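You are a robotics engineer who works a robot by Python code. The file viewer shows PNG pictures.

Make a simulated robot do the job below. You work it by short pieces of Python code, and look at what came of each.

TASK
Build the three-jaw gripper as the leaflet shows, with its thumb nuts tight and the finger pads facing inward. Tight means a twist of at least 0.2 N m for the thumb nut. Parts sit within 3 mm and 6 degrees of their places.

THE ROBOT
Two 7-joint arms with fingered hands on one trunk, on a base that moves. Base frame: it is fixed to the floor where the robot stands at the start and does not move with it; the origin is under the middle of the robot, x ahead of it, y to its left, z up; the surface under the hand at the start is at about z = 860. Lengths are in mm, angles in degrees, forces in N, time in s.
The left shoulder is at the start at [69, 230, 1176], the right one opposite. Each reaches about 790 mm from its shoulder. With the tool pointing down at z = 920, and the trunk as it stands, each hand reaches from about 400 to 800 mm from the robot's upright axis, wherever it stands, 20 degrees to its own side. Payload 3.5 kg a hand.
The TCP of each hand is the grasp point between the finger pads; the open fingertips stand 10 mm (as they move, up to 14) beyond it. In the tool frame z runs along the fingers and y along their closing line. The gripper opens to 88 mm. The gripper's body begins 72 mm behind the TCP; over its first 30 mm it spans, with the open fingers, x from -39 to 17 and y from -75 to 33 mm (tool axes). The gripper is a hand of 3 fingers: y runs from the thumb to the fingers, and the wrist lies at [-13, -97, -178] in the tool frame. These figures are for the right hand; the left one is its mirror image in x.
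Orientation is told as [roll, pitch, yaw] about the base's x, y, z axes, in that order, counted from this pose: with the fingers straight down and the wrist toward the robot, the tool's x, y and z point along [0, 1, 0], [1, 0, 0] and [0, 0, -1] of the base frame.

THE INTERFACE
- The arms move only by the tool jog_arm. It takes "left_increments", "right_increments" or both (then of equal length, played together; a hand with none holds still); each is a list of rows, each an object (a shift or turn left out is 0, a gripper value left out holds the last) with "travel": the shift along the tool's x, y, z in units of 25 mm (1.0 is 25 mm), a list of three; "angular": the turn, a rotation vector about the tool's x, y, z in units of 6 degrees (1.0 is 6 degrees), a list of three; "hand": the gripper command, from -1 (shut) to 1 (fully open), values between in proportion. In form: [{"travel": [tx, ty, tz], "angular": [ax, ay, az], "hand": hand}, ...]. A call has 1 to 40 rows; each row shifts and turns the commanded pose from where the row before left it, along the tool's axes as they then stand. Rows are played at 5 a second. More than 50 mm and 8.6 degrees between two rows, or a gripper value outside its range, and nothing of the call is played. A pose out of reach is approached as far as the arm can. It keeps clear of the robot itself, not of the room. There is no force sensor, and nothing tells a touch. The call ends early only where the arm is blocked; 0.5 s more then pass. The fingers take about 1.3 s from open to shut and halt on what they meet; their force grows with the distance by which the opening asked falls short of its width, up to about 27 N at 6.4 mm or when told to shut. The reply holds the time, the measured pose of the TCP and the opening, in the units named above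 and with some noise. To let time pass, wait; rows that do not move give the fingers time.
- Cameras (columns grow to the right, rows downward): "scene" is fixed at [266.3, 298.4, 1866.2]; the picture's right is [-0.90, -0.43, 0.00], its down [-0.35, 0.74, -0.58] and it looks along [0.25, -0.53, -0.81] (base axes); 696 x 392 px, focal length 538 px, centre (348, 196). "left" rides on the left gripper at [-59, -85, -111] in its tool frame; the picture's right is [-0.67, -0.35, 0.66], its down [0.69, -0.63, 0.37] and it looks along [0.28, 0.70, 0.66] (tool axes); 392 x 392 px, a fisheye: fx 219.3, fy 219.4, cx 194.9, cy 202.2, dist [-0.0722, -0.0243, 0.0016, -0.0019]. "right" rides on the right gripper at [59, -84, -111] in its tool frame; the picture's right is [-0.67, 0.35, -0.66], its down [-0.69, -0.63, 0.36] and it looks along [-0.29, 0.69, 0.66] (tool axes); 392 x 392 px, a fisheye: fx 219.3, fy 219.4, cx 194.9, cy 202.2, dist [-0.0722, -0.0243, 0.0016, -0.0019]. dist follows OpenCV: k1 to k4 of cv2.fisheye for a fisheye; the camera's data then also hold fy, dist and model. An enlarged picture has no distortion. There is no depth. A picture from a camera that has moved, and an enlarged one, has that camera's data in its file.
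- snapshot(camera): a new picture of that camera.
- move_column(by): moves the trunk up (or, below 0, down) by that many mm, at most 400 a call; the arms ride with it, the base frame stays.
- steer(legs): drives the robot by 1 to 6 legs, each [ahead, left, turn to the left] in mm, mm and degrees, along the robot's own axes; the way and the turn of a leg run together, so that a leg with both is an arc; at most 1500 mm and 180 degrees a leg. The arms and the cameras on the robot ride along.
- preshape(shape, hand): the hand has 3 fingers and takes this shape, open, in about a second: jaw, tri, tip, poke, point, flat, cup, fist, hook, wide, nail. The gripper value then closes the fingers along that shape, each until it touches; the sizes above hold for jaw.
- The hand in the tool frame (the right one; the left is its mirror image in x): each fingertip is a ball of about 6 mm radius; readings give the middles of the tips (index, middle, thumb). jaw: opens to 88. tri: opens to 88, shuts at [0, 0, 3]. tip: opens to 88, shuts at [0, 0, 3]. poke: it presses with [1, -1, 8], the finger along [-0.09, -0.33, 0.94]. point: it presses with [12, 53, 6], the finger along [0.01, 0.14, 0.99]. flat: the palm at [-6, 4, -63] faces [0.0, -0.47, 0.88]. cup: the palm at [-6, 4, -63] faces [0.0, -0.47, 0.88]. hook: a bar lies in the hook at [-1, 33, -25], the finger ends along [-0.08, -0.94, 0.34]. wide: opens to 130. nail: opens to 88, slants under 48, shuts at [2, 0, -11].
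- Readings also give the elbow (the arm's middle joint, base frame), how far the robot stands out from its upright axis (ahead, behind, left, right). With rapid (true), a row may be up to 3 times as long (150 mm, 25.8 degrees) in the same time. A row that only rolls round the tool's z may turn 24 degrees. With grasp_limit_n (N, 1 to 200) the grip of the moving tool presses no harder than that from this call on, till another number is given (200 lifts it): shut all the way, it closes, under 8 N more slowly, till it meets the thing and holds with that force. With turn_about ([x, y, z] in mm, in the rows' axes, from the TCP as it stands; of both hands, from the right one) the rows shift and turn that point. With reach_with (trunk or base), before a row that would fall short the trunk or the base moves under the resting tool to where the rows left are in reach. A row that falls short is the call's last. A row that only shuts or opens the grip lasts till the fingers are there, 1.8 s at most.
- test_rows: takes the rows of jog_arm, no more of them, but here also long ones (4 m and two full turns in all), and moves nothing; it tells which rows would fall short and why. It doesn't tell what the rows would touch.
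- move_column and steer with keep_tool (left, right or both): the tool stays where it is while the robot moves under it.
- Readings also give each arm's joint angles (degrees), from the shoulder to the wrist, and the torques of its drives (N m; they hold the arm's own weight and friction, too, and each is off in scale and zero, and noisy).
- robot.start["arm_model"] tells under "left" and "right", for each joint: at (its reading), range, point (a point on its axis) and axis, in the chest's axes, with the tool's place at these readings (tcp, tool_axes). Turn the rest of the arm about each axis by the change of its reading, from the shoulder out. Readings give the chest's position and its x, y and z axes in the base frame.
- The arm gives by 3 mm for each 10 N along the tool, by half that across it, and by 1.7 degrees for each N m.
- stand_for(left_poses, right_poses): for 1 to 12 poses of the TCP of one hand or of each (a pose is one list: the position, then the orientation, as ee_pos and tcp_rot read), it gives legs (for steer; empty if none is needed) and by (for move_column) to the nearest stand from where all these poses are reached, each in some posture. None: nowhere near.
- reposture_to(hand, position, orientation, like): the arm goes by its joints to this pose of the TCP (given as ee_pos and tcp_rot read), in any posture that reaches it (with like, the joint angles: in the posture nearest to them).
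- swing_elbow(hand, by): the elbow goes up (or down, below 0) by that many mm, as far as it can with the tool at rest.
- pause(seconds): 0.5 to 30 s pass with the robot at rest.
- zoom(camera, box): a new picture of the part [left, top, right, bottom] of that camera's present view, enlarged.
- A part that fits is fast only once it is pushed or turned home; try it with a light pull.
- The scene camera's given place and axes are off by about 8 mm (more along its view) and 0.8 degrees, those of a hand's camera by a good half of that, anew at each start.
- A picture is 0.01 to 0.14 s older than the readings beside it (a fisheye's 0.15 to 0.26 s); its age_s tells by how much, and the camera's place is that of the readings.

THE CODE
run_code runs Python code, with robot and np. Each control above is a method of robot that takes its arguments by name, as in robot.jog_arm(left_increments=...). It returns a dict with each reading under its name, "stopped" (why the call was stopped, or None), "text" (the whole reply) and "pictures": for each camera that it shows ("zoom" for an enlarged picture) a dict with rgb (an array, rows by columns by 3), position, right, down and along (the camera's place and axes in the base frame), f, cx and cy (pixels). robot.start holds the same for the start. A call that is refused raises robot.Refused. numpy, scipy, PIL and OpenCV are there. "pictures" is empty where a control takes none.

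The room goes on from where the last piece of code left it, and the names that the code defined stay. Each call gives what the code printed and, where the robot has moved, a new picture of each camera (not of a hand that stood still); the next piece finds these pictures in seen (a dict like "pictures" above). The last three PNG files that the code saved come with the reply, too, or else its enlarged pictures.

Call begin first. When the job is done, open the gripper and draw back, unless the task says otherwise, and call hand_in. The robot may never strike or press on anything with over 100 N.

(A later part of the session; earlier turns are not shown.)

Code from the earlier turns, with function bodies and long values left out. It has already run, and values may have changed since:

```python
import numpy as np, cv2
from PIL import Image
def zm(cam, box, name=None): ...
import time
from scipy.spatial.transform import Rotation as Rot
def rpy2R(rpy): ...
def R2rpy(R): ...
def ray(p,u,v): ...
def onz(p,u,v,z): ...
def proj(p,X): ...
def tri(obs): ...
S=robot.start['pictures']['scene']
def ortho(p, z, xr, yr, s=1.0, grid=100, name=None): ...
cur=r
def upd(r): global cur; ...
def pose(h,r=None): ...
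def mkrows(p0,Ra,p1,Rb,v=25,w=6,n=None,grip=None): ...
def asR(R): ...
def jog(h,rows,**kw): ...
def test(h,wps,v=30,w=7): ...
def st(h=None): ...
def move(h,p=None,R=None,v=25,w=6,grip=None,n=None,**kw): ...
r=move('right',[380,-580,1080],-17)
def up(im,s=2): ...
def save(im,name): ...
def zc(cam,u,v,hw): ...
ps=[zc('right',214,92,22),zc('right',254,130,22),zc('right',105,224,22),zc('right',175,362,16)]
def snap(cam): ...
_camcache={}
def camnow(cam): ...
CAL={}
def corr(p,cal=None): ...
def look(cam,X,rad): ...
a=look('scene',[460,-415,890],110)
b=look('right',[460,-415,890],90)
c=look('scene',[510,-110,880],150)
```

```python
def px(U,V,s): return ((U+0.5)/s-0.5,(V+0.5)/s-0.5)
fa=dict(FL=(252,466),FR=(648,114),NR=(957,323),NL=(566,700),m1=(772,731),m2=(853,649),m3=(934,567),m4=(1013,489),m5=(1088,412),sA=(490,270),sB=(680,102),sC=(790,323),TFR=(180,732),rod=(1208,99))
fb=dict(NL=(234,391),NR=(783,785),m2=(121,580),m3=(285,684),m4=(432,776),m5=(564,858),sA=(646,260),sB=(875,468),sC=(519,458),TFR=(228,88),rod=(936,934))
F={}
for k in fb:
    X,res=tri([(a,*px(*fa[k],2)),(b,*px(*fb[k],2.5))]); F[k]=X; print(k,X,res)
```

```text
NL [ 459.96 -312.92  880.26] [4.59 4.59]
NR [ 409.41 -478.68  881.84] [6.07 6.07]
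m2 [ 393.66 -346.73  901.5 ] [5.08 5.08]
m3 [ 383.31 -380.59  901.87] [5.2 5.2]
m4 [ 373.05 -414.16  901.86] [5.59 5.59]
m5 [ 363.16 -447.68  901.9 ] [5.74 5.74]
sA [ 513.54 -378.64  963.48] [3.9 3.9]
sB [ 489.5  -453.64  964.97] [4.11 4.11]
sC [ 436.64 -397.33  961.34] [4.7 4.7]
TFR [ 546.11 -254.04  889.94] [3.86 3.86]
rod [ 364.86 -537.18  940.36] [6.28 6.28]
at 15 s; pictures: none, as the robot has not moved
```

```python
F['m1']=F['m2']+(F['m2']-F['m3'])
F['FL']=onz(a,*px(*fa['FL'],2),880); F['FR']=onz(a,*px(*fa['FR'],2),880)
SA=a
VIEWS=[]
def visible(cam,X,maxang=55):
    c=corr(camnow(cam)); d=np.array(X)-c['position']; d/=np.linalg.norm(d)
    return np.degrees(np.arccos(d@c['along']))<maxang
def grab(cam,keys,rad=16):
    V={'cam':cam,'full':camnow(cam),'z':{}}
    for k in keys:
        if cam=='scene' or visible(cam,F[k]):
            p=look(cam,F[k],rad); V['z'][k]=p.get('raw',p)
    VIEWS.append(V); return V
HK=['FL','FR','NL','NR','m1','m2','m3','m4','m5','sA','sB','sC','TFR','rod']
t=time.time()
move('right',[430,-470,1040],-17); st('right'); print(time.time()-t)
V=grab('right',HK); print(time.time()-t, V['z'].keys())
def sheet(ims,cols=7,sz=196,labels=None):
    ims=[cv2.resize(np.ascontiguousarray(i),(sz,int(sz*i.shape[0]/i.shape[1])),interpolation=cv2.INTER_AREA if sz<i.shape[1] else cv2.INTER_CUBIC) for i in ims]
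    H=max(i.shape[0] for i in ims); rows=(len(ims)+cols-1)//cols
    out=np.zeros((rows*H,min(cols,len(ims))*sz,3),np.uint8)
    for j,i in enumerate(ims):
        if labels: cv2.putText(i,str(labels[j]),(3,14),0,0.5,(255,255,0),1)
        out[(j//cols)*H:(j//cols)*H+i.shape[0],(j%cols)*sz:(j%cols+1)*sz]=i
    return out
save(sheet([p['rgb'] for p in V['z'].values()],labels=list(V['z'].keys())),'a.png')
```

```text
right [424.2, -485.3, 1045.6] [0.0, 0.1, -16.9] gap 87.7 q [-67.4, 146.7, 85.8, 109.7, 94.9, -75.3, 94.1] elb [105.6, -648.5, 1274.0] chest [-0.7, -178.5, 1150.1]
1.28298020362854
8.827087163925171 dict_keys(['FL', 'FR', 'NL', 'NR', 'm2', 'm3', 'm4', 'm5', 'sA', 'sB', 'sC', 'TFR', 'rod'])
at 16 s; pictures: scene, right, a.png
```

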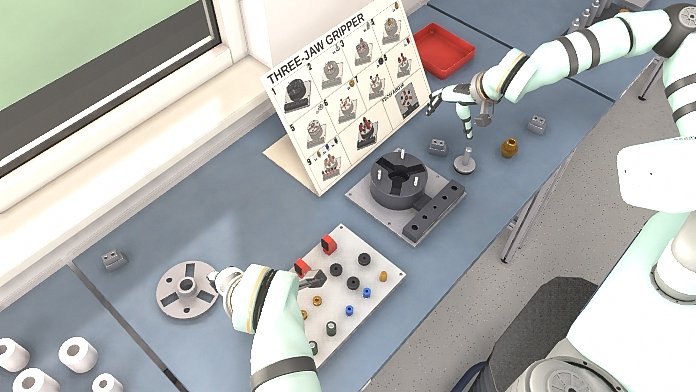

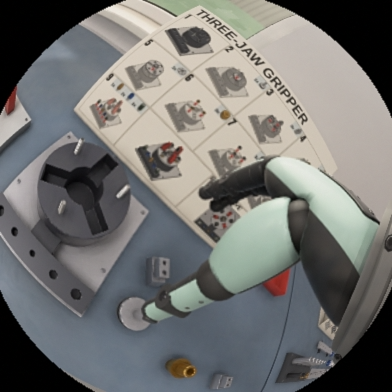

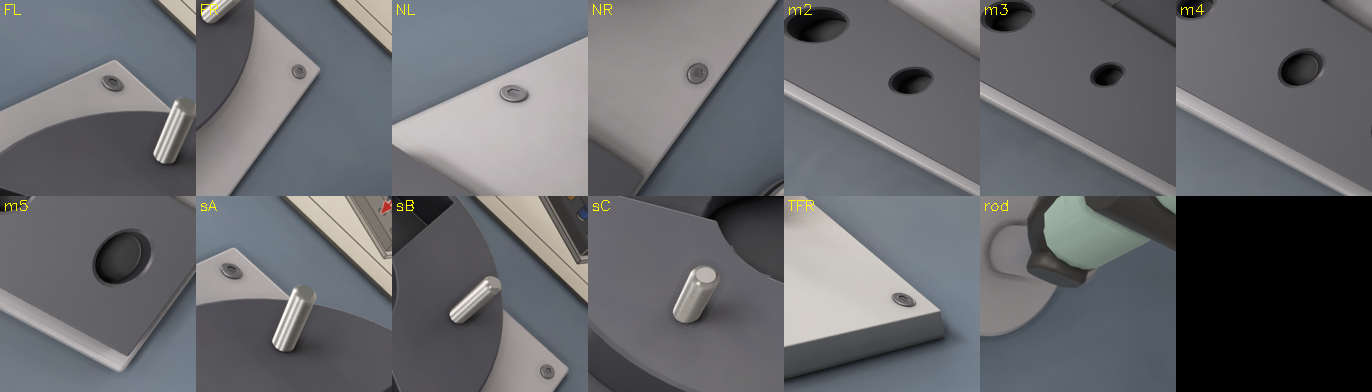

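```python
print(cur['text'])
AM=robot.start['arm_model']
def chest(r=None):
    r=r or cur
    A=np.array(r['chest axes'],float).T; u,s_,vt=np.linalg.svd(A)
    return np.array(r['chest position'],float),u@vt
def rotm(a,t):
    K=np.array([[0,-a[2],a[1]],[a[2],0,-a[0]],[-a[1],a[0],0]]); return np.eye(3)+np.sin(t)*K+(1-np.cos(t))*K@K
def fk(h,q,ch=None,full=False):
    m=AM[h]; R=np.eye(3); t=np.zeros(3); pts=[];axs=[]
    for i in range(7):
        a=np.array(m['axis'][i]); a=a/np.linalg.norm(a); pt=np.array(m['point'][i])
        pts.append(R@pt+t); axs.append(R@a)
        Ri=rotm(a,np.radians(q[i]-m['at'][i])); t=t+R@(pt-Ri@pt); R=R@Ri
    cp,cR=ch or chest()
    TA=np.array(m['tool_axes']).T; u,s_,vt=np.linalg.svd(TA); TA=u@vt
    p=cp+cR@(R@np.array(m['tcp'])+t); Rt=cR@R@TA
    if full: return p,Rt,np.array(pts)@cR.T+cp,np.array(axs)@cR.T
    return p,Rt
for h in ['left','right']:
    p,Rt,pts,axs=fk(h,cur[h+'_joint angles'],full=True); print(p,R2rpy(Rt),pose(h)[0],cur[h+'_tcp_rot']); print(pts)
```

```text
time_s: 16.5
left_ee_pos: [560.6, 52.7, 1100.7]
left_tcp_rot: [0.0, 0.0, -16.8]
left_finger_gap: 87.6
left_shape: jaw
left_fingertips: [[-4.8, 48.7, 2.2], [8.3, 50.0, 2.8], [-0.3, -50.0, 1.4]]
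left_joint angles: [100.5, 105.0, -81.4, 113.4, 109.2, -71.4, 54.8]
left_joint torques: [7.74, 1.91, 5.15, -2.23, -0.11, 0.22, 0.07]
left_elbow: [255.0, 281.0, 1257.9]
right_ee_pos: [424.2, -485.3, 1045.6]
right_tcp_rot: [0.0, 0.1, -16.9]
right_finger_gap: 87.7
right_shape: jaw
right_fingertips: [[4.7, 49.2, 2.1], [-8.4, 49.3, 3.1], [0.7, -49.8, 1.5]]
right_joint angles: [-67.4, 146.7, 85.8, 109.7, 94.9, -75.3, 94.1]
right_joint torques: [9.2, -2.9, 5.2, -1.45, -0.33, -0.12, 0.08]
right_elbow: [105.6, -648.5, 1274.0]
right hand out of reach, approached as far as the arm can: row 6 (row 6: joint 1, 2 at its end (1 is at the shoulder); short by 16.0 mm and 0.0 degrees)
right joints allow a turn about the tool's z of: [0.0, -70.0]
trunk travel left (down, up): [-225.0, 230.0]
robot x, y, heading: [-18.0, -172.2, -16.7]
stands out: [574.0, 259.0, 590.0, 489.0]
chest position: [-0.7, -178.5, 1150.1]
chest axes: [[0.9475, -0.2878, -0.1393], [0.2906, 0.9568, -0.0004], [0.1334, -0.0401, 0.9903]]
[ 560.47   55.06 1100.85] [ -0.06   0.01 -16.87] [ 560.6   52.7 1100.7] [0.0, 0.0, -16.8]
[[  85.77  -21.87 1145.4 ]
 [ 124.87   29.43 1164.84]
 [ 156.66  109.8  1191.27]
 [ 256.83  285.37 1257.68]
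 [ 338.84  237.43 1270.99]
 [ 471.44   95.53 1278.67]
 [ 503.14   85.86 1234.68]]
[ 422.25 -483.95 1047.79] [ -0.12   0.03 -16.94] [ 424.2 -485.3 1045.6] [0.0, 0.1, -16.9]
[[ -14.82 -353.03 1146.15]
 [ -49.16 -409.13 1160.39]
 [ -10.81 -483.56 1194.52]
 [ 104.57 -644.52 1272.18]
 [ 189.29 -600.26 1263.76]
 [ 326.14 -467.54 1225.75]
 [ 357.71 -477.17 1181.82]]
at 16 s; pictures: none, as the robot has not moved
```

```python
def ik(h,p,R,q0,ch=None,it=60,center=0.0):
    rg=np.array(AM[h]['range']); q=np.array(q0,float); p=np.array(p,float); R=asR(R)
    for k in range(it):
        pp,RR,pts,axs=fk(h,q,ch,True)
        e=np.r_[(p-pp)/300,Rot.from_matrix(R@RR.T).as_rotvec()]
        J=np.vstack([np.cross(axs,pp-pts).T/300,axs.T])
        Jp=J.T@np.linalg.inv(J@J.T+1e-4*np.eye(6))
        dq=Jp@e
        if center and k<it-8:
            lo=np.maximum(q-rg[:,0],1); hi=np.maximum(rg[:,1]-q,1)
            g=(1/lo**2-1/hi**2)*200
            dq+=(np.eye(7)-Jp@J)@np.clip(center*g,-0.1,0.1)
        dq*=min(1,0.3/max(1e-9,np.abs(dq).max()))
        q=np.clip(q+np.degrees(dq),rg[:,0],rg[:,1])
        if not center and np.linalg.norm(e)<1e-4: break
    pp,RR=fk(h,q,ch); err=np.linalg.norm(p-pp)+300*np.linalg.norm(Rot.from_matrix(R@RR.T).as_rotvec())
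    return q,err
def margin(h,q):
    rg=np.array(AM[h]['range']); return min((q-rg[:,0]).min(),(rg[:,1]-q).min())
rng=np.random.default_rng(0)
def sols(h,p,R,n=25,ch=None):
    rg=np.array(AM[h]['range']); out=[]
    for i in range(n):
        q,e=ik(h,p,R,rng.uniform(rg[:,0],rg[:,1]),ch,it=90,center=0.5)
        if e<0.5 and not any(np.abs(q-o).max()<15 for o in out): out.append(q)
    return sorted(out,key=lambda q:-margin(h,q))
for h in ['right','left']:
    for yaw in [-17]:
        for q in sols(h,[480,-410,950],yaw,40):
            print(h,yaw,q.round(0),round(margin(h,q)),fk(h,q,full=True)[2][3].round(0))
```

```text
right -17 [  60.   31.  -39.  106.   72. -122.   99.] 38 [ 198. -581. 1013.]
right -17 [  74.   43.  -58.  106.   77. -106.  106.] 38 [ 206. -617. 1092.]
right -17 [  51.   15.  -22.  105.   61. -134.   88.] 30 [ 190. -512.  952.]
right -17 [ 110.   49. -105.  107. -139.   69. -104.] 25 [ 219. -594. 1253.]
right -17 [  47.   -1.   -9.  105.   45. -135.   71.] 22 [ 184. -439.  927.]
left -17 [  92.   18.  -73.   82.   79. -102.  115.] 41 [ 404.  -83. 1133.]
left -17 [ 117.   19. -106.   82. -126.   70. -102.] 38 [ 380. -111. 1252.]
left -17 [  75.    8.  -49.   81.   65. -120.  107.] 31 [ 375.  -95. 1045.]
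left -17 [  76.    8.  -49.   81.  164.  120. -154.] 0 [ 375.  -95. 1046.]
at 16 s; pictures: none, as the robot has not moved
```

```python
def yawrange(h,p,q0,y0=-17,ch=None,step=10):
    out=[]
    for sgn in [-1,1]:
        q=np.array(q0,float); y=y0
        for k in range(25):
            q,e=ik(h,p,y,q,ch,it=30,center=0.3)
            if e>1 or margin(h,q)<3: break
            out.append((y,q.round(0),round(margin(h,q)),fk(h,q,ch,full=True)[2][3].round(0))); y+=sgn*step
    return sorted(out,key=lambda o:o[0])
for h,q0 in [('right',[65,35,-45,106,73,-115,100]),('left',[92,18,-73,82,79,-102,115])]:
    for o in yawrange(h,[480,-410,950],q0,step=15): print(h,*o)
```

```text
right -62 [ 105.   36.  -95.   93.  106. -111.  162.] 10 [ 257. -546. 1219.]
right -47 [  91.   40.  -78.  100.   94. -117.  148.] 24 [ 243. -583. 1162.]
right -32 [  78.   41.  -62.  104.   83. -118.  127.] 40 [ 223. -601. 1103.]
right -17 [  69.   40.  -51.  106.   76. -111.  104.] 38 [ 204. -609. 1065.]
right -17 [  69.   40.  -51.  106.   76. -111.  104.] 38 [ 204. -609. 1065.]
right -2 [ 68.  44. -51. 106.  75. -97.  83.] 38 [ 191. -625. 1070.]
right 13 [ 67.  47. -50. 105.  79. -86.  61.] 39 [ 181. -635. 1073.]
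right 28 [ 67.  48. -48. 101.  88. -78.  39.] 43 [ 177. -640. 1075.]
right 43 [ 67.  47. -47.  95.  99. -77.  17.] 49 [ 180. -637. 1075.]
right 58 [ 67.  44. -45.  88. 111. -83.  -3.] 53 [ 189. -628. 1072.]
right 73 [ 69.  40. -42.  80. 122. -93. -17.] 42 [ 203. -611. 1068.]
right 88 [  70.   35.  -39.   71.  130. -107.  -28.] 34 [ 221. -589. 1066.]
right 103 [  74.   30.  -38.   61.  138. -122.  -36.] 26 [ 239. -563. 1072.]
right 118 [  80.   28.  -46.   51.  149. -131.  -47.] 15 [ 256. -544. 1098.]
left -137 [  88.    4.  -37.   31.  123. -112.  -44.] 27 [ 373. -136. 1110.]
left -122 [ 83.  12. -45.  50. 120. -97. -29.] 35 [ 392.  -92. 1090.]
left -107 [ 81.  18. -51.  63. 112. -84. -14.] 41 [ 403.  -62. 1087.]
left -92 [ 81.  23. -56.  72. 102. -75.   5.] 46 [ 410.  -42. 1091.]
left -77 [ 82.  25. -60.  79.  90. -72.  28.] 48 [ 414.  -33. 1098.]
left -62 [ 84.  25. -63.  84.  81. -75.  52.] 48 [ 415.  -34. 1103.]
left -47 [ 85.  24. -66.  86.  75. -83.  74.] 47 [ 414.  -44. 1110.]
left -32 [ 88.  21. -69.  85.  75. -92.  95.] 44 [ 410.  -61. 1119.]
left -17 [  92.   18.  -72.   82.   79. -102.  115.] 41 [ 404.  -83. 1131.]
left -17 [  92.   18.  -72.   82.   79. -102.  115.] 41 [ 404.  -83. 1131.]
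left -2 [  96.   14.  -76.   76.   87. -111.  133.] 37 [ 394. -107. 1144.]
left 13 [ 103.   10.  -84.   68.   99. -113.  147.] 25 [ 378. -136. 1174.]
left 28 [ 110.    4.  -94.   57.  113. -114.  158.] 14 [ 354. -166. 1192.]
left 43 [ 110.   -3.  -96.   42.  124. -122.  167.] 5 [ 329. -194. 1181.]
at 16 s; pictures: none, as the robot has not moved
```

```python
move('right',[330,-600,1160],-17); st('right')
q,e=ik('right',[330,-600,1160],-17,[65,35,-45,106,73,-115,100],it=90,center=0.5); print(q,e)
r=upd(robot.reposture_to(hand='right',position=[330,-600,1160],orientation=[0,0,-17],like=[float(x) for x in q]))
print(r['text'])
```

```text
right [328.4, -599.6, 1156.6] [0.1, 0.0, -17.2] gap 87.7 q [-39.8, 120.2, 72.5, 112.9, 119.3, -83.0, 70.0] elb [-38.1, -682.2, 1285.4] chest [-0.9, -179.2, 1146.3]
[  73.39   93.08  -30.55  118.68  120.42 -104.69   80.59] 4.125856734919505e-13
time_s: 22.0
left_ee_pos: [560.7, 52.3, 1100.8]
left_tcp_rot: [0.0, 0.0, -16.8]
left_finger_gap: 87.6
left_shape: jaw
left_fingertips: [[-4.8, 48.7, 2.2], [8.3, 50.0, 2.8], [-0.3, -50.0, 1.4]]
left_joint angles: [100.7, 105.0, -81.3, 113.3, 109.4, -71.6, 54.8]
left_joint torques: [7.92, 2.72, 5.07, -1.79, -0.08, 0.23, 0.09]
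left_elbow: [254.8, 280.4, 1259.0]
right_ee_pos: [330.9, -601.5, 1159.2]
right_tcp_rot: [0.0, 0.1, -17.0]
right_finger_gap: 87.7
right_shape: jaw
right_fingertips: [[4.7, 49.2, 2.1], [-8.4, 49.3, 3.1], [0.7, -49.8, 1.5]]
right_joint angles: [73.0, 93.0, -30.1, 119.2, 120.7, -105.0, 81.1]
right_joint torques: [6.19, 6.55, 5.18, -1.69, -0.24, -0.05, 0.05]
right_elbow: [5.2, -713.9, 1226.4]
trunk travel left (down, up): [-225.0, 230.0]
robot x, y, heading: [-18.0, -172.2, -16.7]
stands out: [550.0, 259.0, 589.0, 578.0]
chest position: [-0.2, -179.3, 1149.4]
chest axes: [[0.9474, -0.2876, -0.1405], [0.2905, 0.9569, 0.0], [0.1345, -0.0408, 0.9901]]
at 22 s; pictures: scene, right
```

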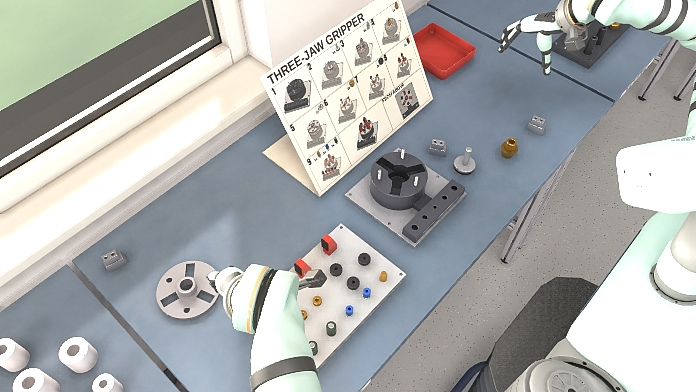

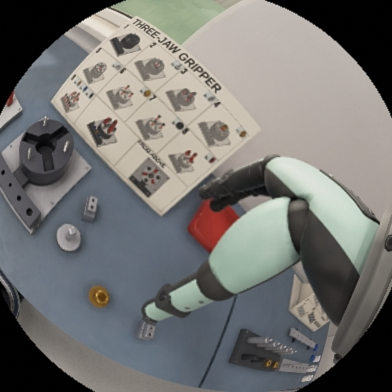

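```python
KNOWN=('time_s','left_ee_pos','left_tcp_rot','left_finger','left_shape','left_joint','left_elbow','right_ee_pos','right_tcp_rot','right_finger','right_shape','right_joint','right_elbow','trunk travel','robot x','stands out','chest ')
VERB=True
def upd(r):
    global cur
    if 'left_ee_pos' in r: cur=r
    if r.get('stopped'): print('STOPPED:',r['stopped'])
    for l in r['text'].split('\n'):
        if l.strip() and not l.startswith(KNOWN) and 'joints allow' not in l: print('  >>',l)
    return r
def wait(s=0.5): return upd(robot.pause(seconds=s))
for p,R in [([430,-430,1070],[0,0,-17]),([420,-420,1020],[0,0,-42]),([440,-430,1015],[0,0,20]),([460,-420,1030],[0,0,60]),([470,-400,1020],[0,0,95])]:
    move('right',p,R); wait(); st('right'); grab('right',HK)
```

```text
right [429.1, -429.7, 1070.6] [-0.1, 0.0, -17.0] gap 87.7 q [88.5, 57.1, -55.2, 117.6, 102.4, -115.5, 114.0] elb [181.2, -651.3, 1186.5] chest [-0.1, -179.5, 1149.7]
right [422.6, -419.9, 1020.1] [0.1, 0.0, -41.9] gap 87.7 q [95.9, 51.2, -72.3, 117.0, 107.2, -126.3, 152.8] elb [212.3, -620.2, 1203.6] chest [-0.1, -179.3, 1149.7]
right [438.5, -428.9, 1016.0] [0.1, -0.2, 20.0] gap 87.7 q [70.0, 57.1, -43.7, 114.1, 94.5, -89.0, 57.0] elb [153.7, -669.5, 1112.5] chest [0.2, -178.8, 1147.8]
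right [460.4, -422.3, 1028.9] [0.1, 0.4, 59.8] gap 87.7 q [72.3, 48.1, -38.1, 93.0, 121.1, -95.3, 6.1] elb [187.1, -642.6, 1100.2] chest [1.3, -177.1, 1147.4]
right [468.4, -397.8, 1020.0] [0.0, -0.2, 95.2] gap 87.7 q [78.7, 37.2, -40.5, 73.0, 142.5, -115.5, -22.4] elb [230.8, -591.0, 1110.3] chest [1.6, -176.9, 1147.4]
at 35 s; pictures: scene, right, 143_zoom.png, 144_zoom.png, 145_zoom.png
```

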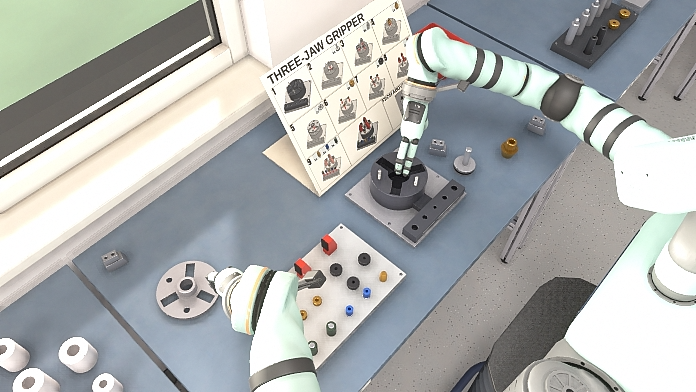

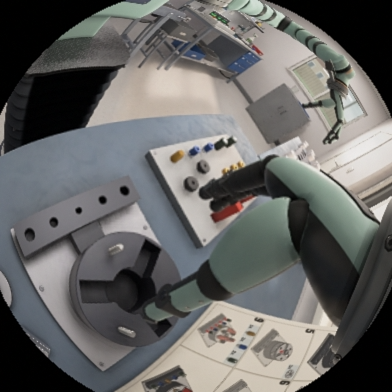

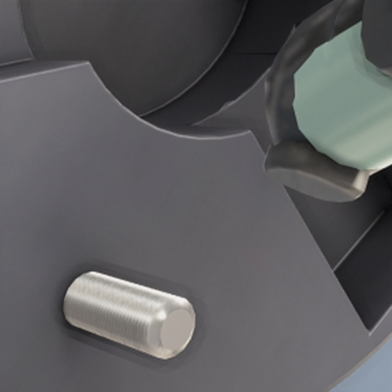

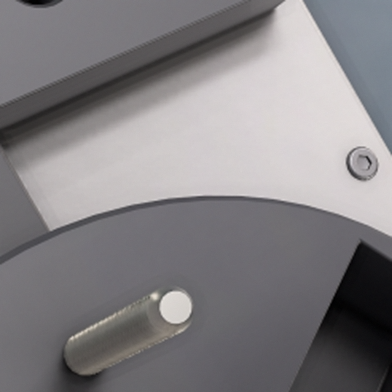

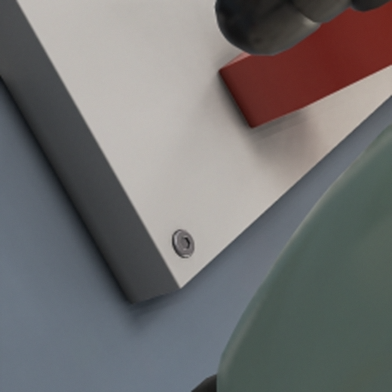

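```python
from scipy import ndimage, optimize
def patch(p,X,half,s):
    n=int(round(half*s)); g=np.arange(-n,n+1)/s
    A,B=np.meshgrid(g,g,indexing='ij')
    P=np.c_[X[0]-A.ravel(),X[1]-B.ravel(),np.full(A.size,X[2])]
    uv=proj(p,P).astype(np.float32)
    im=cv2.remap(np.ascontiguousarray(p['rgb']),uv[:,0].reshape(A.shape),uv[:,1].reshape(A.shape),cv2.INTER_CUBIC,borderMode=cv2.BORDER_REPLICATE)
    H,W=p['rgb'].shape[:2]
    ok=((uv[:,0]>=0)&(uv[:,0]<=W-1)&(uv[:,1]>=0)&(uv[:,1]<=H-1)).reshape(A.shape)
    return im,ok,n
def findcircle(p,X,rs,search=10,s=8,pol=0,arc=None,cap=0.06):
    X=np.array(X,float); rs=np.atleast_1d(rs); half=search+max(rs)+2
    im,ok,n=patch(p,X,half,s)
    g=np.log(im.astype(np.float32)+12); g=cv2.GaussianBlur(g,(0,0),1.0)
    ga=cv2.Sobel(g,cv2.CV_32F,0,1,ksize=3)/8; gb=cv2.Sobel(g,cv2.CV_32F,1,0,ksize=3)/8
    j=np.argmax(ga**2+gb**2,2)[...,None] if pol==0 else None
    if pol==0: ga=np.take_along_axis(ga,j,2)[...,0]; gb=np.take_along_axis(gb,j,2)[...,0]
    else: ga=ga.mean(2); gb=gb.mean(2)
    m=np.hypot(ga,gb)+1e-6; w=np.tanh(m/cap)*ok; ua=ga/m; ub=gb/m
    best=None
    for r in rs:
        k=int(r*s+4); a_,b_=np.meshgrid(np.arange(-k,k+1),np.arange(-k,k+1),indexing='ij'); rr=np.hypot(a_,b_)+1e-9
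        ring=np.exp(-(rr-r*s)**2/(2*0.8**2))
        if arc is not None:
            an=np.degrees(np.arctan2(-b_,-a_)); ring*=(np.abs((an-arc[0]+180)%360-180)<arc[1])
        ring/=ring.sum(); ca=a_/rr; cb=b_/rr
        f=lambda I,K: cv2.filter2D(I.astype(np.float32),-1,K.astype(np.float32))
        if pol==0: sc=f(w*(ua**2-ub**2),ring*(ca**2-cb**2))+f(w*2*ua*ub,ring*2*ca*cb)
        else: sc=pol*(f(w*ua,ring*ca)+f(w*ub,ring*cb))
        A,B=np.meshgrid(np.arange(-n,n+1),np.arange(-n,n+1),indexing='ij'); sc2=np.where(np.hypot(A,B)<=search*s,sc,-9)
        i,j_=np.unravel_index(np.argmax(sc2),sc.shape)
        if best is None or sc[i,j_]>best[0]:
            di=0.5*(sc[i-1,j_]-sc[i+1,j_])/min(-1e-9,sc[i-1,j_]-2*sc[i,j_]+sc[i+1,j_]); dj=0.5*(sc[i,j_-1]-sc[i,j_+1])/min(-1e-9,sc[i,j_-1]-2*sc[i,j_]+sc[i,j_+1])
            best=(sc[i,j_],i+np.clip(di,-1,1),j_+np.clip(dj,-1,1),r)
    sc,i,j,r=best
    C=np.array([X[0]-(i-n)/s,X[1]-(j-n)/s,X[2]])
    k=int((r+2.5)*s); vis=cv2.getRectSubPix(im,(2*k+1,2*k+1),(float(j),float(i))); vis=cv2.resize(vis,(200,200),interpolation=cv2.INTER_CUBIC)
    for t in np.arange(0,360,15): cv2.circle(vis,(int(round(99.5+r*s*200/(2*k+1)*np.cos(np.radians(t)))),int(round(99.5+r*s*200/(2*k+1)*np.sin(np.radians(t))))),1,(255,0,0),-1)
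    return dict(C=C,r=float(r),score=float(sc),uv=proj(p,C)[0],vis=vis)
RAD=dict(FL=np.arange(2.4,3.8,.1),m1=np.arange(5,7.6,.1),m2=np.arange(4,6.6,.1),m3=np.arange(3,5,.1),sA=np.arange(1.6,2.4,.1),rod=np.arange(4,6,.1))
for k in ['FR','NL','NR','TFR']: RAD[k]=RAD['FL']
RAD['m5']=RAD['m1'];RAD['m4']=RAD['m2'];RAD['sB']=RAD['sC']=RAD['sA']
ims=[];lab=[]
for vi,V in enumerate(VIEWS):
    V['d']={}
    for k,p in V['z'].items():
        d=findcircle(corr(p),F[k],RAD[k],search=18,s=6); V['d'][k]=d; ims.append(d['vis']); lab.append('%d%s %.1f %.2f'%(vi,k,d['r'],d['score']))
save(sheet(ims,cols=12,sz=130,labels=lab),'a.png')
```

```text
at 35 s; pictures: a.png
```

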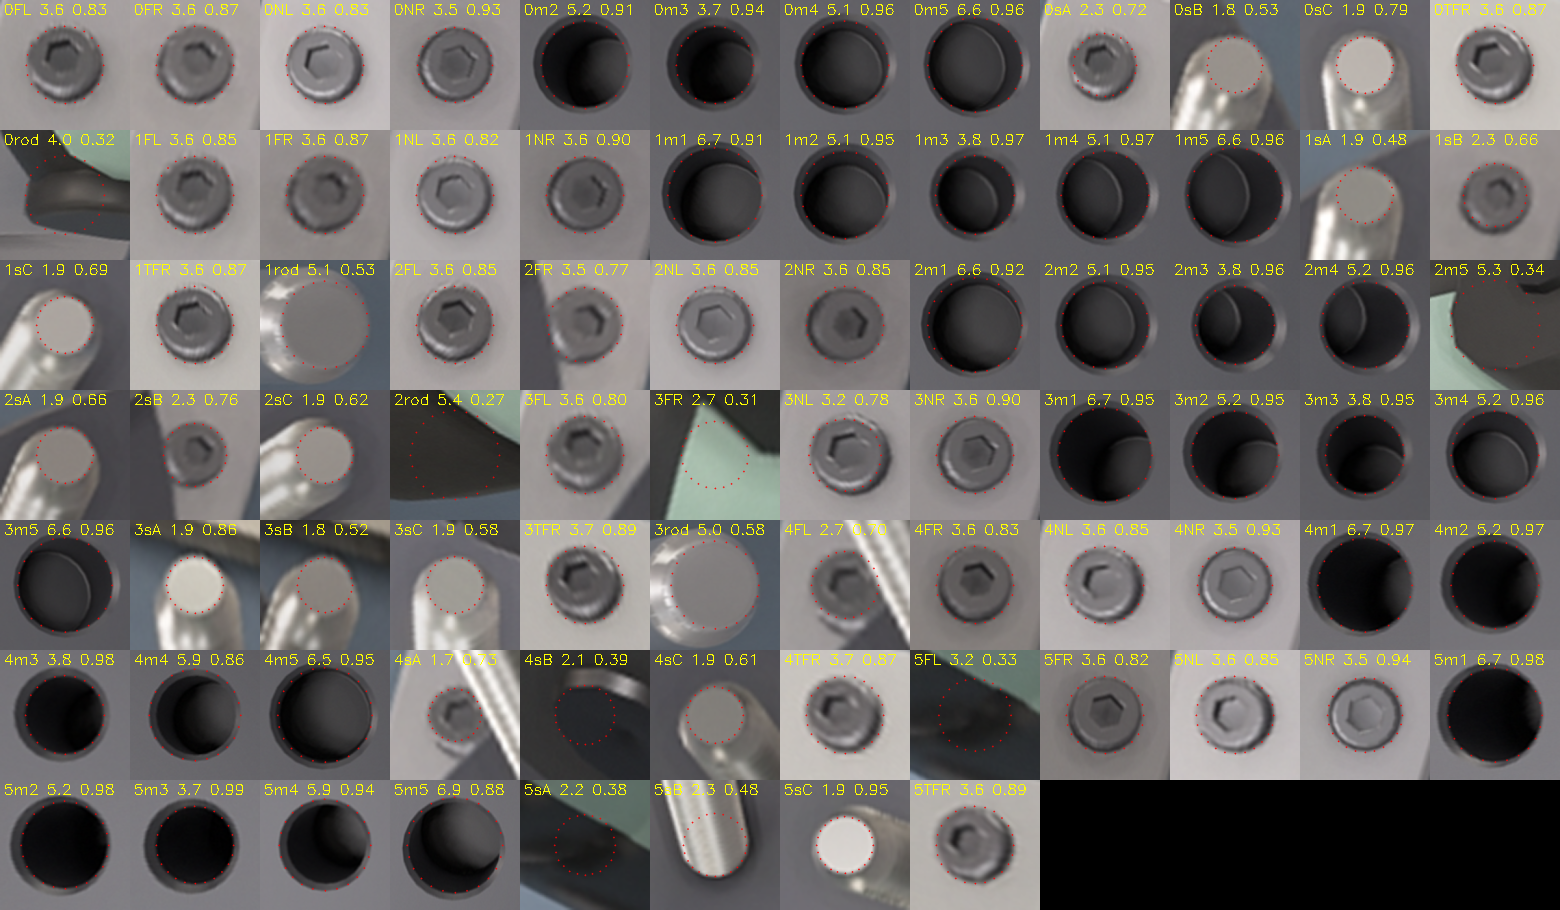

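```python
for vi,k in [(0,'sA'),(0,'rod'),(1,'sB'),(2,'m5'),(2,'sB'),(2,'rod'),(3,'FR'),(4,'FL'),(4,'sA'),(4,'sB'),(5,'FL'),(5,'sA'),(5,'sB')]: VIEWS[vi]['d'].pop(k,None)
VS={'cam':'scene','z':{},'d':{}}
for k in fa:
    VS['z'][k]=SA; X=onz(SA,*px(*fa[k],2),F[k][2]); VS['d'][k]=findcircle(SA,X,RAD[k],search=1.5,s=6)
VIEWS.append(VS)
def axes_of(p):
    M=np.array([p['right'],p['down'],p['along']],float).T; u,s_,vt=np.linalg.svd(M); return u@vt
def ba(sp=0.3,sr=0.06,verbose=True):
    global F
    cams=sorted({V['cam'] for V in VIEWS}); keys=sorted({k for V in VIEWS for k in V['d']})
    ob=[]
    for vi,V in enumerate(VIEWS):
        for k,d in V['d'].items():
            p=V['z'][k]; M=axes_of(p); dc=np.array([(d['uv'][0]-p['cx'])/p['f'],(d['uv'][1]-p['cy'])/p['f'],1]); dc/=np.linalg.norm(dc)
            ob.append((vi,cams.index(V['cam']),keys.index(k),np.array(p['position']),M,dc))
    VI=np.array([o[0] for o in ob]);CI=np.array([o[1] for o in ob]);KI=np.array([o[2] for o in ob]);P=np.array([o[3] for o in ob]);M=np.array([o[4] for o in ob]);D=np.array([o[5] for o in ob])
    nc,nk,nv=len(cams),len(keys),len(VIEWS)
    vs=np.array([[np.radians(sr)]*3+[sp]*3 if V['cam']!='scene' else [1e-5]*3+[1e-3]*3 for V in VIEWS])
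    def unpack(x): return x[:6*nc].reshape(nc,6)*[.01,.01,.01,1,1,1],x[6*nc:6*nc+3*nk].reshape(nk,3),x[6*nc+3*nk:].reshape(nv,6)
    def errs(x):
        C,X,Vn=unpack(x); T=C[CI]+(Vn*vs)[VI]
        o=P+np.einsum('nij,nj->ni',M,T[:,3:]); d=np.einsum('nij,nj->ni',M,Rot.from_rotvec(T[:,:3]).apply(D))
        return np.cross(X[KI]-o,d)
    def f(x):
        C,X,Vn=unpack(x); e=errs(x)/0.15; n=np.linalg.norm(e,axis=1,keepdims=True); e=e/np.sqrt(np.sqrt(1+(n/2)**2))
        return np.r_[e.ravel(),Vn.ravel(),(C/[.015,.015,.015,10,10,10]).ravel(),((X-X0)/50).ravel()]
    X0=np.array([F[k] for k in keys])
    x0=np.r_[np.array([CAL.get(c,np.zeros(6))/[.01,.01,.01,1,1,1] for c in cams]).ravel(),X0.ravel(),np.zeros(6*nv)]
    s=optimize.least_squares(f,x0,x_scale='jac'); C,X,Vn=unpack(s.x); e=np.linalg.norm(errs(s.x),axis=1)
    cov=np.linalg.inv(s.jac.T@s.jac); sd=np.sqrt(np.diag(cov))
    for i,c in enumerate(cams):
        CAL[c]=C[i]; print(c,np.degrees(C[i,:3]),C[i,3:],'sd',sd[6*i:6*i+6]*[.573,.573,.573,1,1,1])
    for i,k in enumerate(keys):
        F[k]=X[i]
        if verbose: print(k,X[i],sd[6*nc+3*i:6*nc+3*i+3],(KI==i).sum(),e[KI==i].max().round(2))
    for i,V in enumerate(VIEWS): V['dv']=(Vn*vs)[i]
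    print('rms',np.sqrt((e**2).mean()),'view offs rms',np.sqrt((Vn**2).mean(0)))
    if verbose: print([(VI[i],keys[KI[i]],round(e[i],2)) for i in np.argsort(-e)[:8]])
ba()
```

```text
right [-0.74 -0.26 -0.29] [ 6.59 -5.07  4.48] sd [0.21 0.12 0.21 4.16 2.36 4.13]
scene [-0.15 -0.32 -0.84] [ -2.49 -11.76  13.95] sd [0.1  0.2  0.26 4.08 4.16 6.27]
FL [ 577.84 -350.12  880.4 ] [0.82 0.87 6.65] 5 0.12
FR [ 529.08 -516.78  880.63] [0.81 0.79 6.68] 6 0.13
NL [ 468.74 -318.11  880.57] [0.58 0.52 6.62] 7 0.42
NR [ 419.91 -484.84  880.37] [0.48 0.44 6.65] 7 0.16
TFR [ 554.65 -259.16  888.52] [1.03 0.99 6.62] 6 0.17
m1 [ 412.23 -319.27  903.33] [0.54 0.48 6.57] 6 0.1
m2 [ 402.44 -352.76  903.23] [0.41 0.38 6.57] 7 0.09
m3 [ 392.61 -386.28  903.32] [0.32 0.33 6.57] 7 0.1
m4 [ 382.75 -419.73  903.54] [0.33 0.36 6.58] 7 0.12
m5 [ 373.   -453.44  902.92] [0.43 0.45 6.59] 6 0.26
rod [ 375.96 -544.95  938.97] [0.82 1.34 6.69] 3 0.06
sA [ 524.64 -383.6   961.11] [0.53 0.57 6.5 ] 4 0.08
sB [ 502.2  -459.96  961.17] [0.52 0.52 6.51] 3 0.09
sC [ 447.17 -402.34  961.46] [0.23 0.23 6.48] 7 0.16
rms 0.09438757660544725 view offs rms [0.91 0.46 0.78 0.51 1.14 0.76]
[(np.int64(3), 'NL', np.float64(0.42)), (np.int64(5), 'm5', np.float64(0.26)), (np.int64(0), 'TFR', np.float64(0.17)), (np.int64(6), 'NR', np.float64(0.16)), (np.int64(3), 'sC', np.float64(0.16)), (np.int64(0), 'sC', np.float64(0.14)), (np.int64(0), 'm5', np.float64(0.13)), (np.int64(0), 'FR', np.float64(0.13))]
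at 35 s; pictures: none, as the robot has not moved
```

```python
RAD['FL']=np.array([3.5,3.6]); RAD['m1']=np.array([6.6,6.7]);RAD['m2']=np.array([5.1,5.2]);RAD['m3']=np.array([3.7,3.8]);RAD['sA']=np.array([1.9]);RAD['rod']=np.array([4.9,5.0,5.1])
for k in ['FR','NL','NR','TFR']: RAD[k]=RAD['FL']
RAD['m5']=RAD['m1'];RAD['m4']=RAD['m2'];RAD['sB']=RAD['sC']=RAD['sA']
def detect(V,search=4):
    V['d']={};ims=[];lab=[]
    for k,p in V['z'].items():
        d=findcircle(corr(p),F[k],RAD[k],search=search,s=8)
        if d['score']>(0.5 if k[0] in 'sr' else 0.72): V['d'][k]=d; ims.append(d['vis']); lab.append('%d%s %.2f'%([id(v) for v in VIEWS].index(id(V)),k,d['score']))
    return ims,lab
wps=[([450,-430,1040],[0,0,20]),([400,-420,1020],[0,25,0]),([450,-420,1040],[0,-28,-5]),([430,-380,1040],[28,0,0]),([430,-440,1040],[-25,0,10])]
print(test('right',wps))
```

```text
every row is in reach
right fingertips at the last pose, as now bent (base frame): [[478.0, -428.0, 1036.0], [481.0, -441.0, 1041.0], [381.0, -449.0, 1038.0]]
at 35 s; pictures: scene
```

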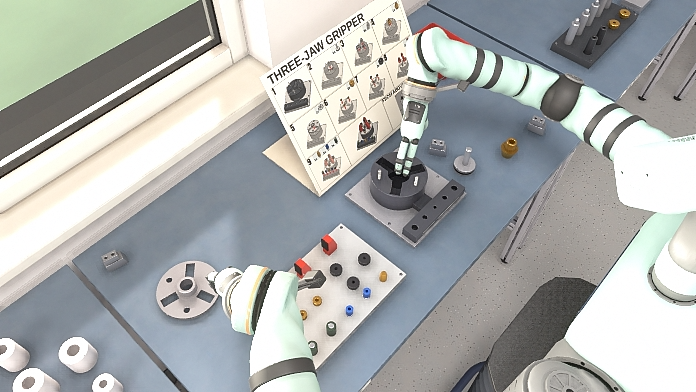

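```python
ims=[];lab=[]
for p,R in wps:
    move('right',p,R); wait(); st('right'); V=grab('right',HK,rad=10); i_,l_=detect(V,search=9); ims+=i_; lab+=l_
save(sheet(ims,cols=12,sz=130,labels=lab),'a.png')
ba()
```

```text
right [450.8, -430.0, 1040.0] [0.0, -0.5, 20.2] gap 87.7 q [74.8, 56.7, -44.9, 110.2, 97.7, -89.4, 55.7] elb [164.0, -663.9, 1131.1] chest [1.1, -177.1, 1147.3]
right [397.7, -420.1, 1020.1] [-0.5, 24.9, -0.3] gap 87.7 q [90.7, 55.4, -63.6, 106.0, 121.8, -109.0, 88.2] elb [187.9, -642.5, 1189.4] chest [1.2, -177.0, 1147.3]
right [452.4, -420.3, 1039.7] [0.2, -27.8, -5.3] gap 87.7 q [71.0, 58.3, -55.4, 131.4, 52.6, -95.0, 104.6] elb [148.3, -672.8, 1116.8] chest [0.4, -178.4, 1149.6]
right [432.5, -381.2, 1040.0] [28.1, 0.3, 0.1] gap 87.7 q [71.7, 61.3, -48.0, 117.6, 93.0, -71.4, 84.8] elb [139.3, -678.0, 1132.1] chest [0.6, -178.5, 1149.6]
right [426.1, -439.8, 1040.0] [-25.0, -0.2, 10.1] gap 87.7 q [91.7, 57.5, -67.4, 122.7, 88.7, -108.1, 84.0] elb [183.5, -647.2, 1196.6] chest [0.6, -178.2, 1149.6]
right [-0.74 -0.25 -0.26] [ 0.33 -1.43 10.38] sd [0.07 0.05 0.07 0.32 0.28 0.47]
scene [-0.13 -0.28 -0.84] [-4.4  -5.14 15.26] sd [0.09 0.09 0.08 1.99 1.9  4.05]
FL [ 578.76 -349.68  869.9 ] [0.64 0.36 1.03] 10 0.12
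FR [ 529.64 -517.31  870.13] [0.52 0.54 1.08] 8 0.15
NL [ 469.05 -317.44  869.92] [0.3  0.4  0.98] 12 0.43
NR [ 419.88 -485.21  869.89] [0.25 0.4  1.01] 12 0.2
TFR [ 555.5  -258.12  877.96] [0.58 0.63 0.98] 11 0.12
m1 [ 412.21 -318.58  892.88] [0.25 0.38 0.89] 10 0.15
m2 [ 402.34 -352.3   892.76] [0.25 0.29 0.89] 11 0.14
m3 [ 392.43 -386.04  892.84] [0.25 0.23 0.88] 11 0.13
m4 [ 382.5  -419.73  893.05] [0.28 0.24 0.89] 11 0.15
m5 [ 372.67 -453.64  892.52] [0.31 0.31 0.91] 10 0.33
rod [ 375.66 -545.82  928.64] [0.37 1.   1.29] 5 0.12
sA [ 525.28 -383.32  951.  ] [0.45 0.26 0.73] 6 0.14
sB [ 502.68 -460.19  951.03] [0.41 0.34 0.75] 3 0.11
sC [ 447.36 -402.19  951.3 ] [0.21 0.19 0.68] 11 0.19
rms 0.09778005194435344 view offs rms [0.82 0.56 0.65 0.96 1.2  1.25]
[(np.int64(3), 'NL', np.float64(0.43)), (np.int64(5), 'm5', np.float64(0.33)), (np.int64(0), 'm5', np.float64(0.2)), (np.int64(6), 'NR', np.float64(0.2)), (np.int64(0), 'sC', np.float64(0.19)), (np.int64(11), 'NL', np.float64(0.17)), (np.int64(2), 'm1', np.float64(0.15)), (np.int64(6), 'FR', np.float64(0.15))]
at 49 s; pictures: scene, right, a.png
```

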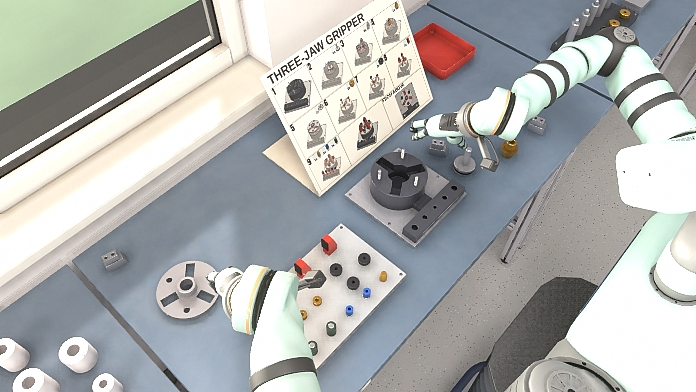

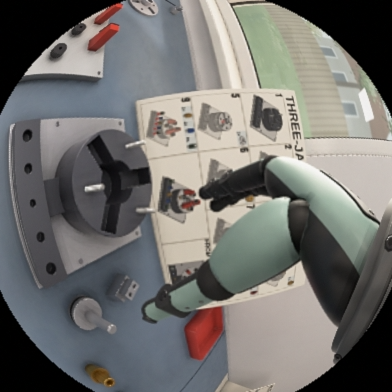

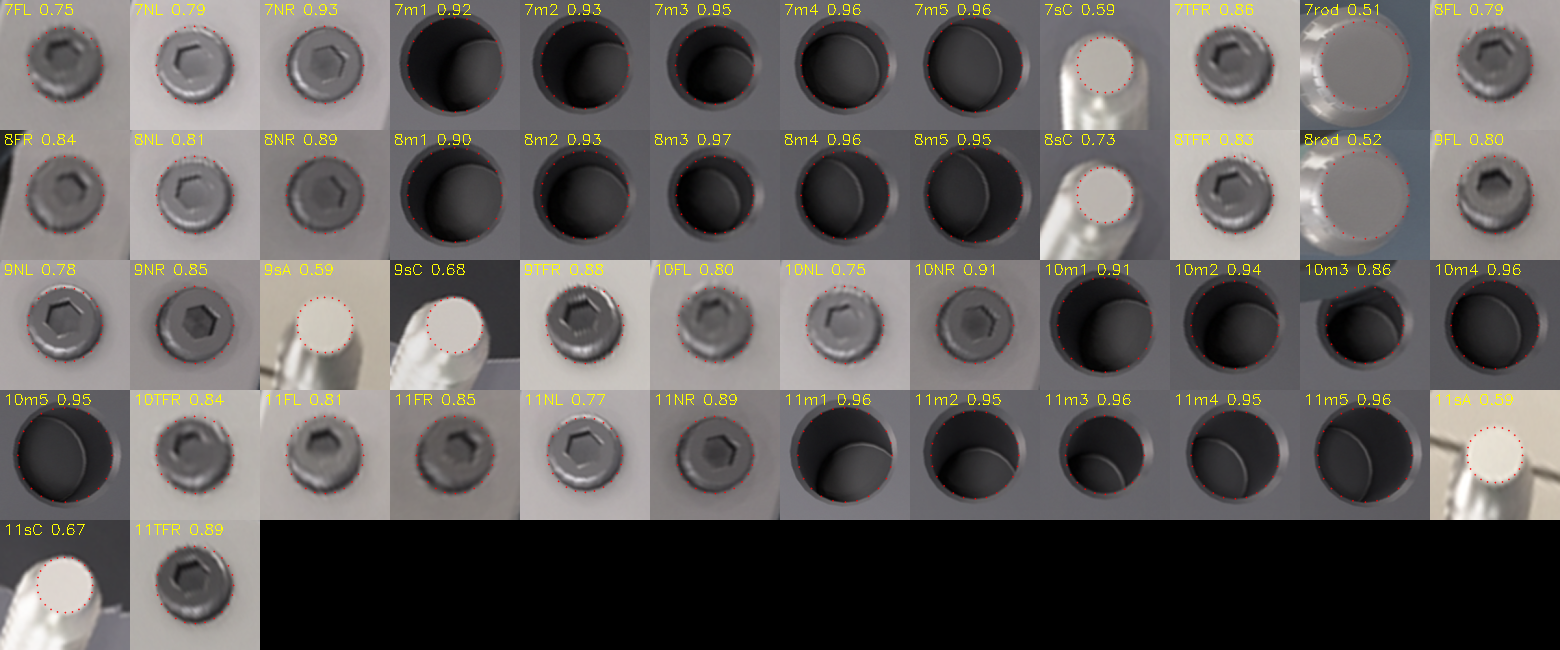

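```python
move('right',[330,-650,1050],[0,0,-17]); st('right')
wps=[([480,-200,1080],[0,0,-30]),([440,-360,1030],[0,0,-20]),([440,-370,1020],[0,0,-60]),([470,-390,1030],[0,0,-105]),([430,-370,1030],[0,25,-45]),([450,-380,1040],[0,-25,-45]),([430,-360,1040],[25,0,-45]),([440,-390,1040],[-25,0,-45]),([430,-340,1030],[0,0,10])]
print(test('left',wps[:4]));print(test('left',wps))
```

```text
right [330.0, -648.8, 1048.2] [0.1, -0.1, -17.2] gap 87.7 q [69.4, 103.9, -54.6, 122.9, 98.6, -68.7, 65.9] elb [-46.5, -708.6, 1239.2] chest [-1.2, -179.5, 1150.0]
every row is in reach
left fingertips at the last pose, as now bent (base frame): [[449.0, -434.0, 1031.0], [462.0, -439.0, 1030.0], [480.0, -340.0, 1032.0]]
every row is in reach
left fingertips at the last pose, as now bent (base frame): [[476.0, -335.0, 1031.0], [474.0, -321.0, 1030.0], [377.0, -346.0, 1032.0]]
at 52 s; pictures: scene, right
```

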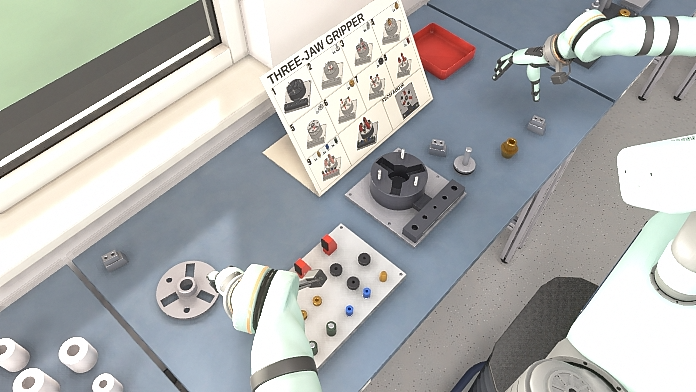

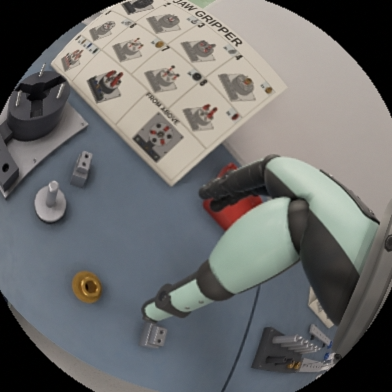

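```python
cS=corr({**S,'cam':'scene'})
for k,uv in dict(TFL=(248,313),TNL=(308,371),TNR=(402,273)).items():
    F[k]=onz(cS,*uv,878); RAD[k]=RAD['FL']; print(k,F[k])
HK2=HK+['TFL','TNL','TNR']
ims=[];lab=[]
for p,R in wps:
    move('left',p,R); wait(); st('left'); V=grab('left',HK2,rad=16); i_,l_=detect(V,search=12); ims+=i_; lab+=l_
save(sheet(ims,cols=13,sz=120,labels=lab),'a.png')
ba()
```

```text
TFL [629.79  -4.43 878.  ]
TNL [472.43  42.5  878.  ]
TNR [ 396.47 -215.53  878.  ]
left [478.6, -200.3, 1081.4] [0.0, -0.2, -30.2] gap 87.6 q [109.6, 69.8, -80.9, 122.1, 99.7, -81.8, 92.5] elb [379.8, 148.7, 1276.5] chest [-0.9, -180.4, 1148.2]
left [435.9, -359.3, 1031.2] [0.2, 0.2, -19.8] gap 87.6 q [117.9, 34.9, -89.9, 104.1, 98.4, -89.6, 122.9] elb [397.3, -36.1, 1279.2] chest [-0.1, -181.6, 1145.9]
left [443.4, -369.1, 1020.8] [0.0, -0.1, -60.1] gap 87.6 q [103.1, 41.1, -78.2, 102.6, 91.8, -68.3, 67.0] elb [421.5, 8.8, 1214.4] chest [0.1, -180.8, 1145.3]
left [468.6, -390.0, 1028.6] [0.0, -0.5, -105.0] gap 87.6 q [94.1, 31.7, -63.0, 75.3, 126.2, -77.1, -6.4] elb [424.5, -23.8, 1166.3] chest [0.3, -181.0, 1145.3]
left [431.1, -367.3, 1029.6] [0.3, 24.8, -44.8] gap 87.6 q [117.3, 29.1, -90.2, 80.0, 129.4, -85.8, 70.6] elb [392.1, -65.4, 1267.7] chest [1.0, -181.3, 1146.1]
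left [448.6, -382.5, 1041.2] [-0.3, -24.9, -45.2] gap 87.6 q [110.4, 42.2, -91.9, 116.9, 52.3, -70.7, 116.7] elb [411.8, 10.1, 1250.2] chest [-0.7, -181.4, 1147.5]
left [430.0, -360.4, 1041.1] [25.1, 0.3, -44.7] gap 87.6 q [127.3, 28.4, -98.3, 102.9, 97.5, -87.0, 96.2] elb [365.3, -75.5, 1316.8] chest [-0.2, -180.5, 1150.0]
left [442.4, -390.1, 1039.0] [-25.0, 0.0, -45.0] gap 87.6 q [102.5, 44.3, -80.4, 100.4, 94.2, -51.0, 79.8] elb [421.8, 31.2, 1222.0] chest [-0.5, -180.2, 1148.2]
left [428.7, -338.2, 1030.6] [0.1, -0.3, 9.9] gap 87.6 q [131.5, 27.1, -104.1, 99.9, 117.2, -94.6, 151.9] elb [355.1, -84.6, 1330.9] chest [-0.8, -181.3, 1149.1]
left [ 0.12  0.12 -0.43] [ 0.79  2.01 -3.05] sd [0.05 0.05 0.05 0.27 0.24 0.34]
right [-0.77 -0.22 -0.25] [ 0.31 -1.47 12.24] sd [0.05 0.04 0.05 0.25 0.22 0.31]
scene [-0.09 -0.25 -0.81] [-4.32 -5.52 25.75] sd [0.08 0.08 0.06 1.64 1.67 2.15]
FL [ 578.26 -350.6   871.28] [0.37 0.24 0.57] 17 0.12
FR [ 529.48 -516.64  871.46] [0.34 0.35 0.62] 13 0.22
NL [ 469.61 -318.57  871.1 ] [0.21 0.22 0.53] 18 0.43
NR [ 420.71 -484.7   871.36] [0.2  0.27 0.57] 21 0.17
TFR [ 555.27 -259.87  879.18] [0.35 0.33 0.54] 17 0.19
TNL [473.98  39.87 876.42] [12.   30.01 38.16] 1 0.0
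TNR [ 398.85 -213.7   879.23] [0.27 0.39 0.56] 4 0.07
m1 [ 413.32 -319.65  893.91] [0.18 0.22 0.48] 19 0.22
m2 [ 403.49 -353.07  893.85] [0.17 0.18 0.48] 20 0.18
m3 [ 393.64 -386.49  893.93] [0.18 0.17 0.49] 20 0.14
m4 [ 383.78 -419.87  894.09] [0.19 0.18 0.5 ] 20 0.23
m5 [ 373.98 -453.36  893.89] [0.2  0.22 0.51] 18 0.39
rod [ 376.83 -543.87  930.55] [0.25 0.52 0.65] 8 0.2
sA [ 525.21 -383.91  951.57] [0.28 0.19 0.43] 9 0.14
sB [ 502.86 -460.06  951.59] [0.27 0.26 0.46] 5 0.16
sC [ 448.04 -402.54  951.78] [0.16 0.16 0.4 ] 19 0.22
rms 0.09738987559930597 view offs rms [0.81 0.72 0.75 1.09 1.5  1.3 ]
[(np.int64(3), 'NL', np.float64(0.43)), (np.int64(5), 'm5', np.float64(0.39)), (np.int64(5), 'm4', np.float64(0.23)), (np.int64(0), 'sC', np.float64(0.22)), (np.int64(6), 'FR', np.float64(0.22)), (np.int64(2), 'm1', np.float64(0.22)), (np.int64(15), 'sC', np.float64(0.22)), (np.int64(7), 'rod', np.float64(0.2))]
at 77 s; pictures: scene, left, a.png
```

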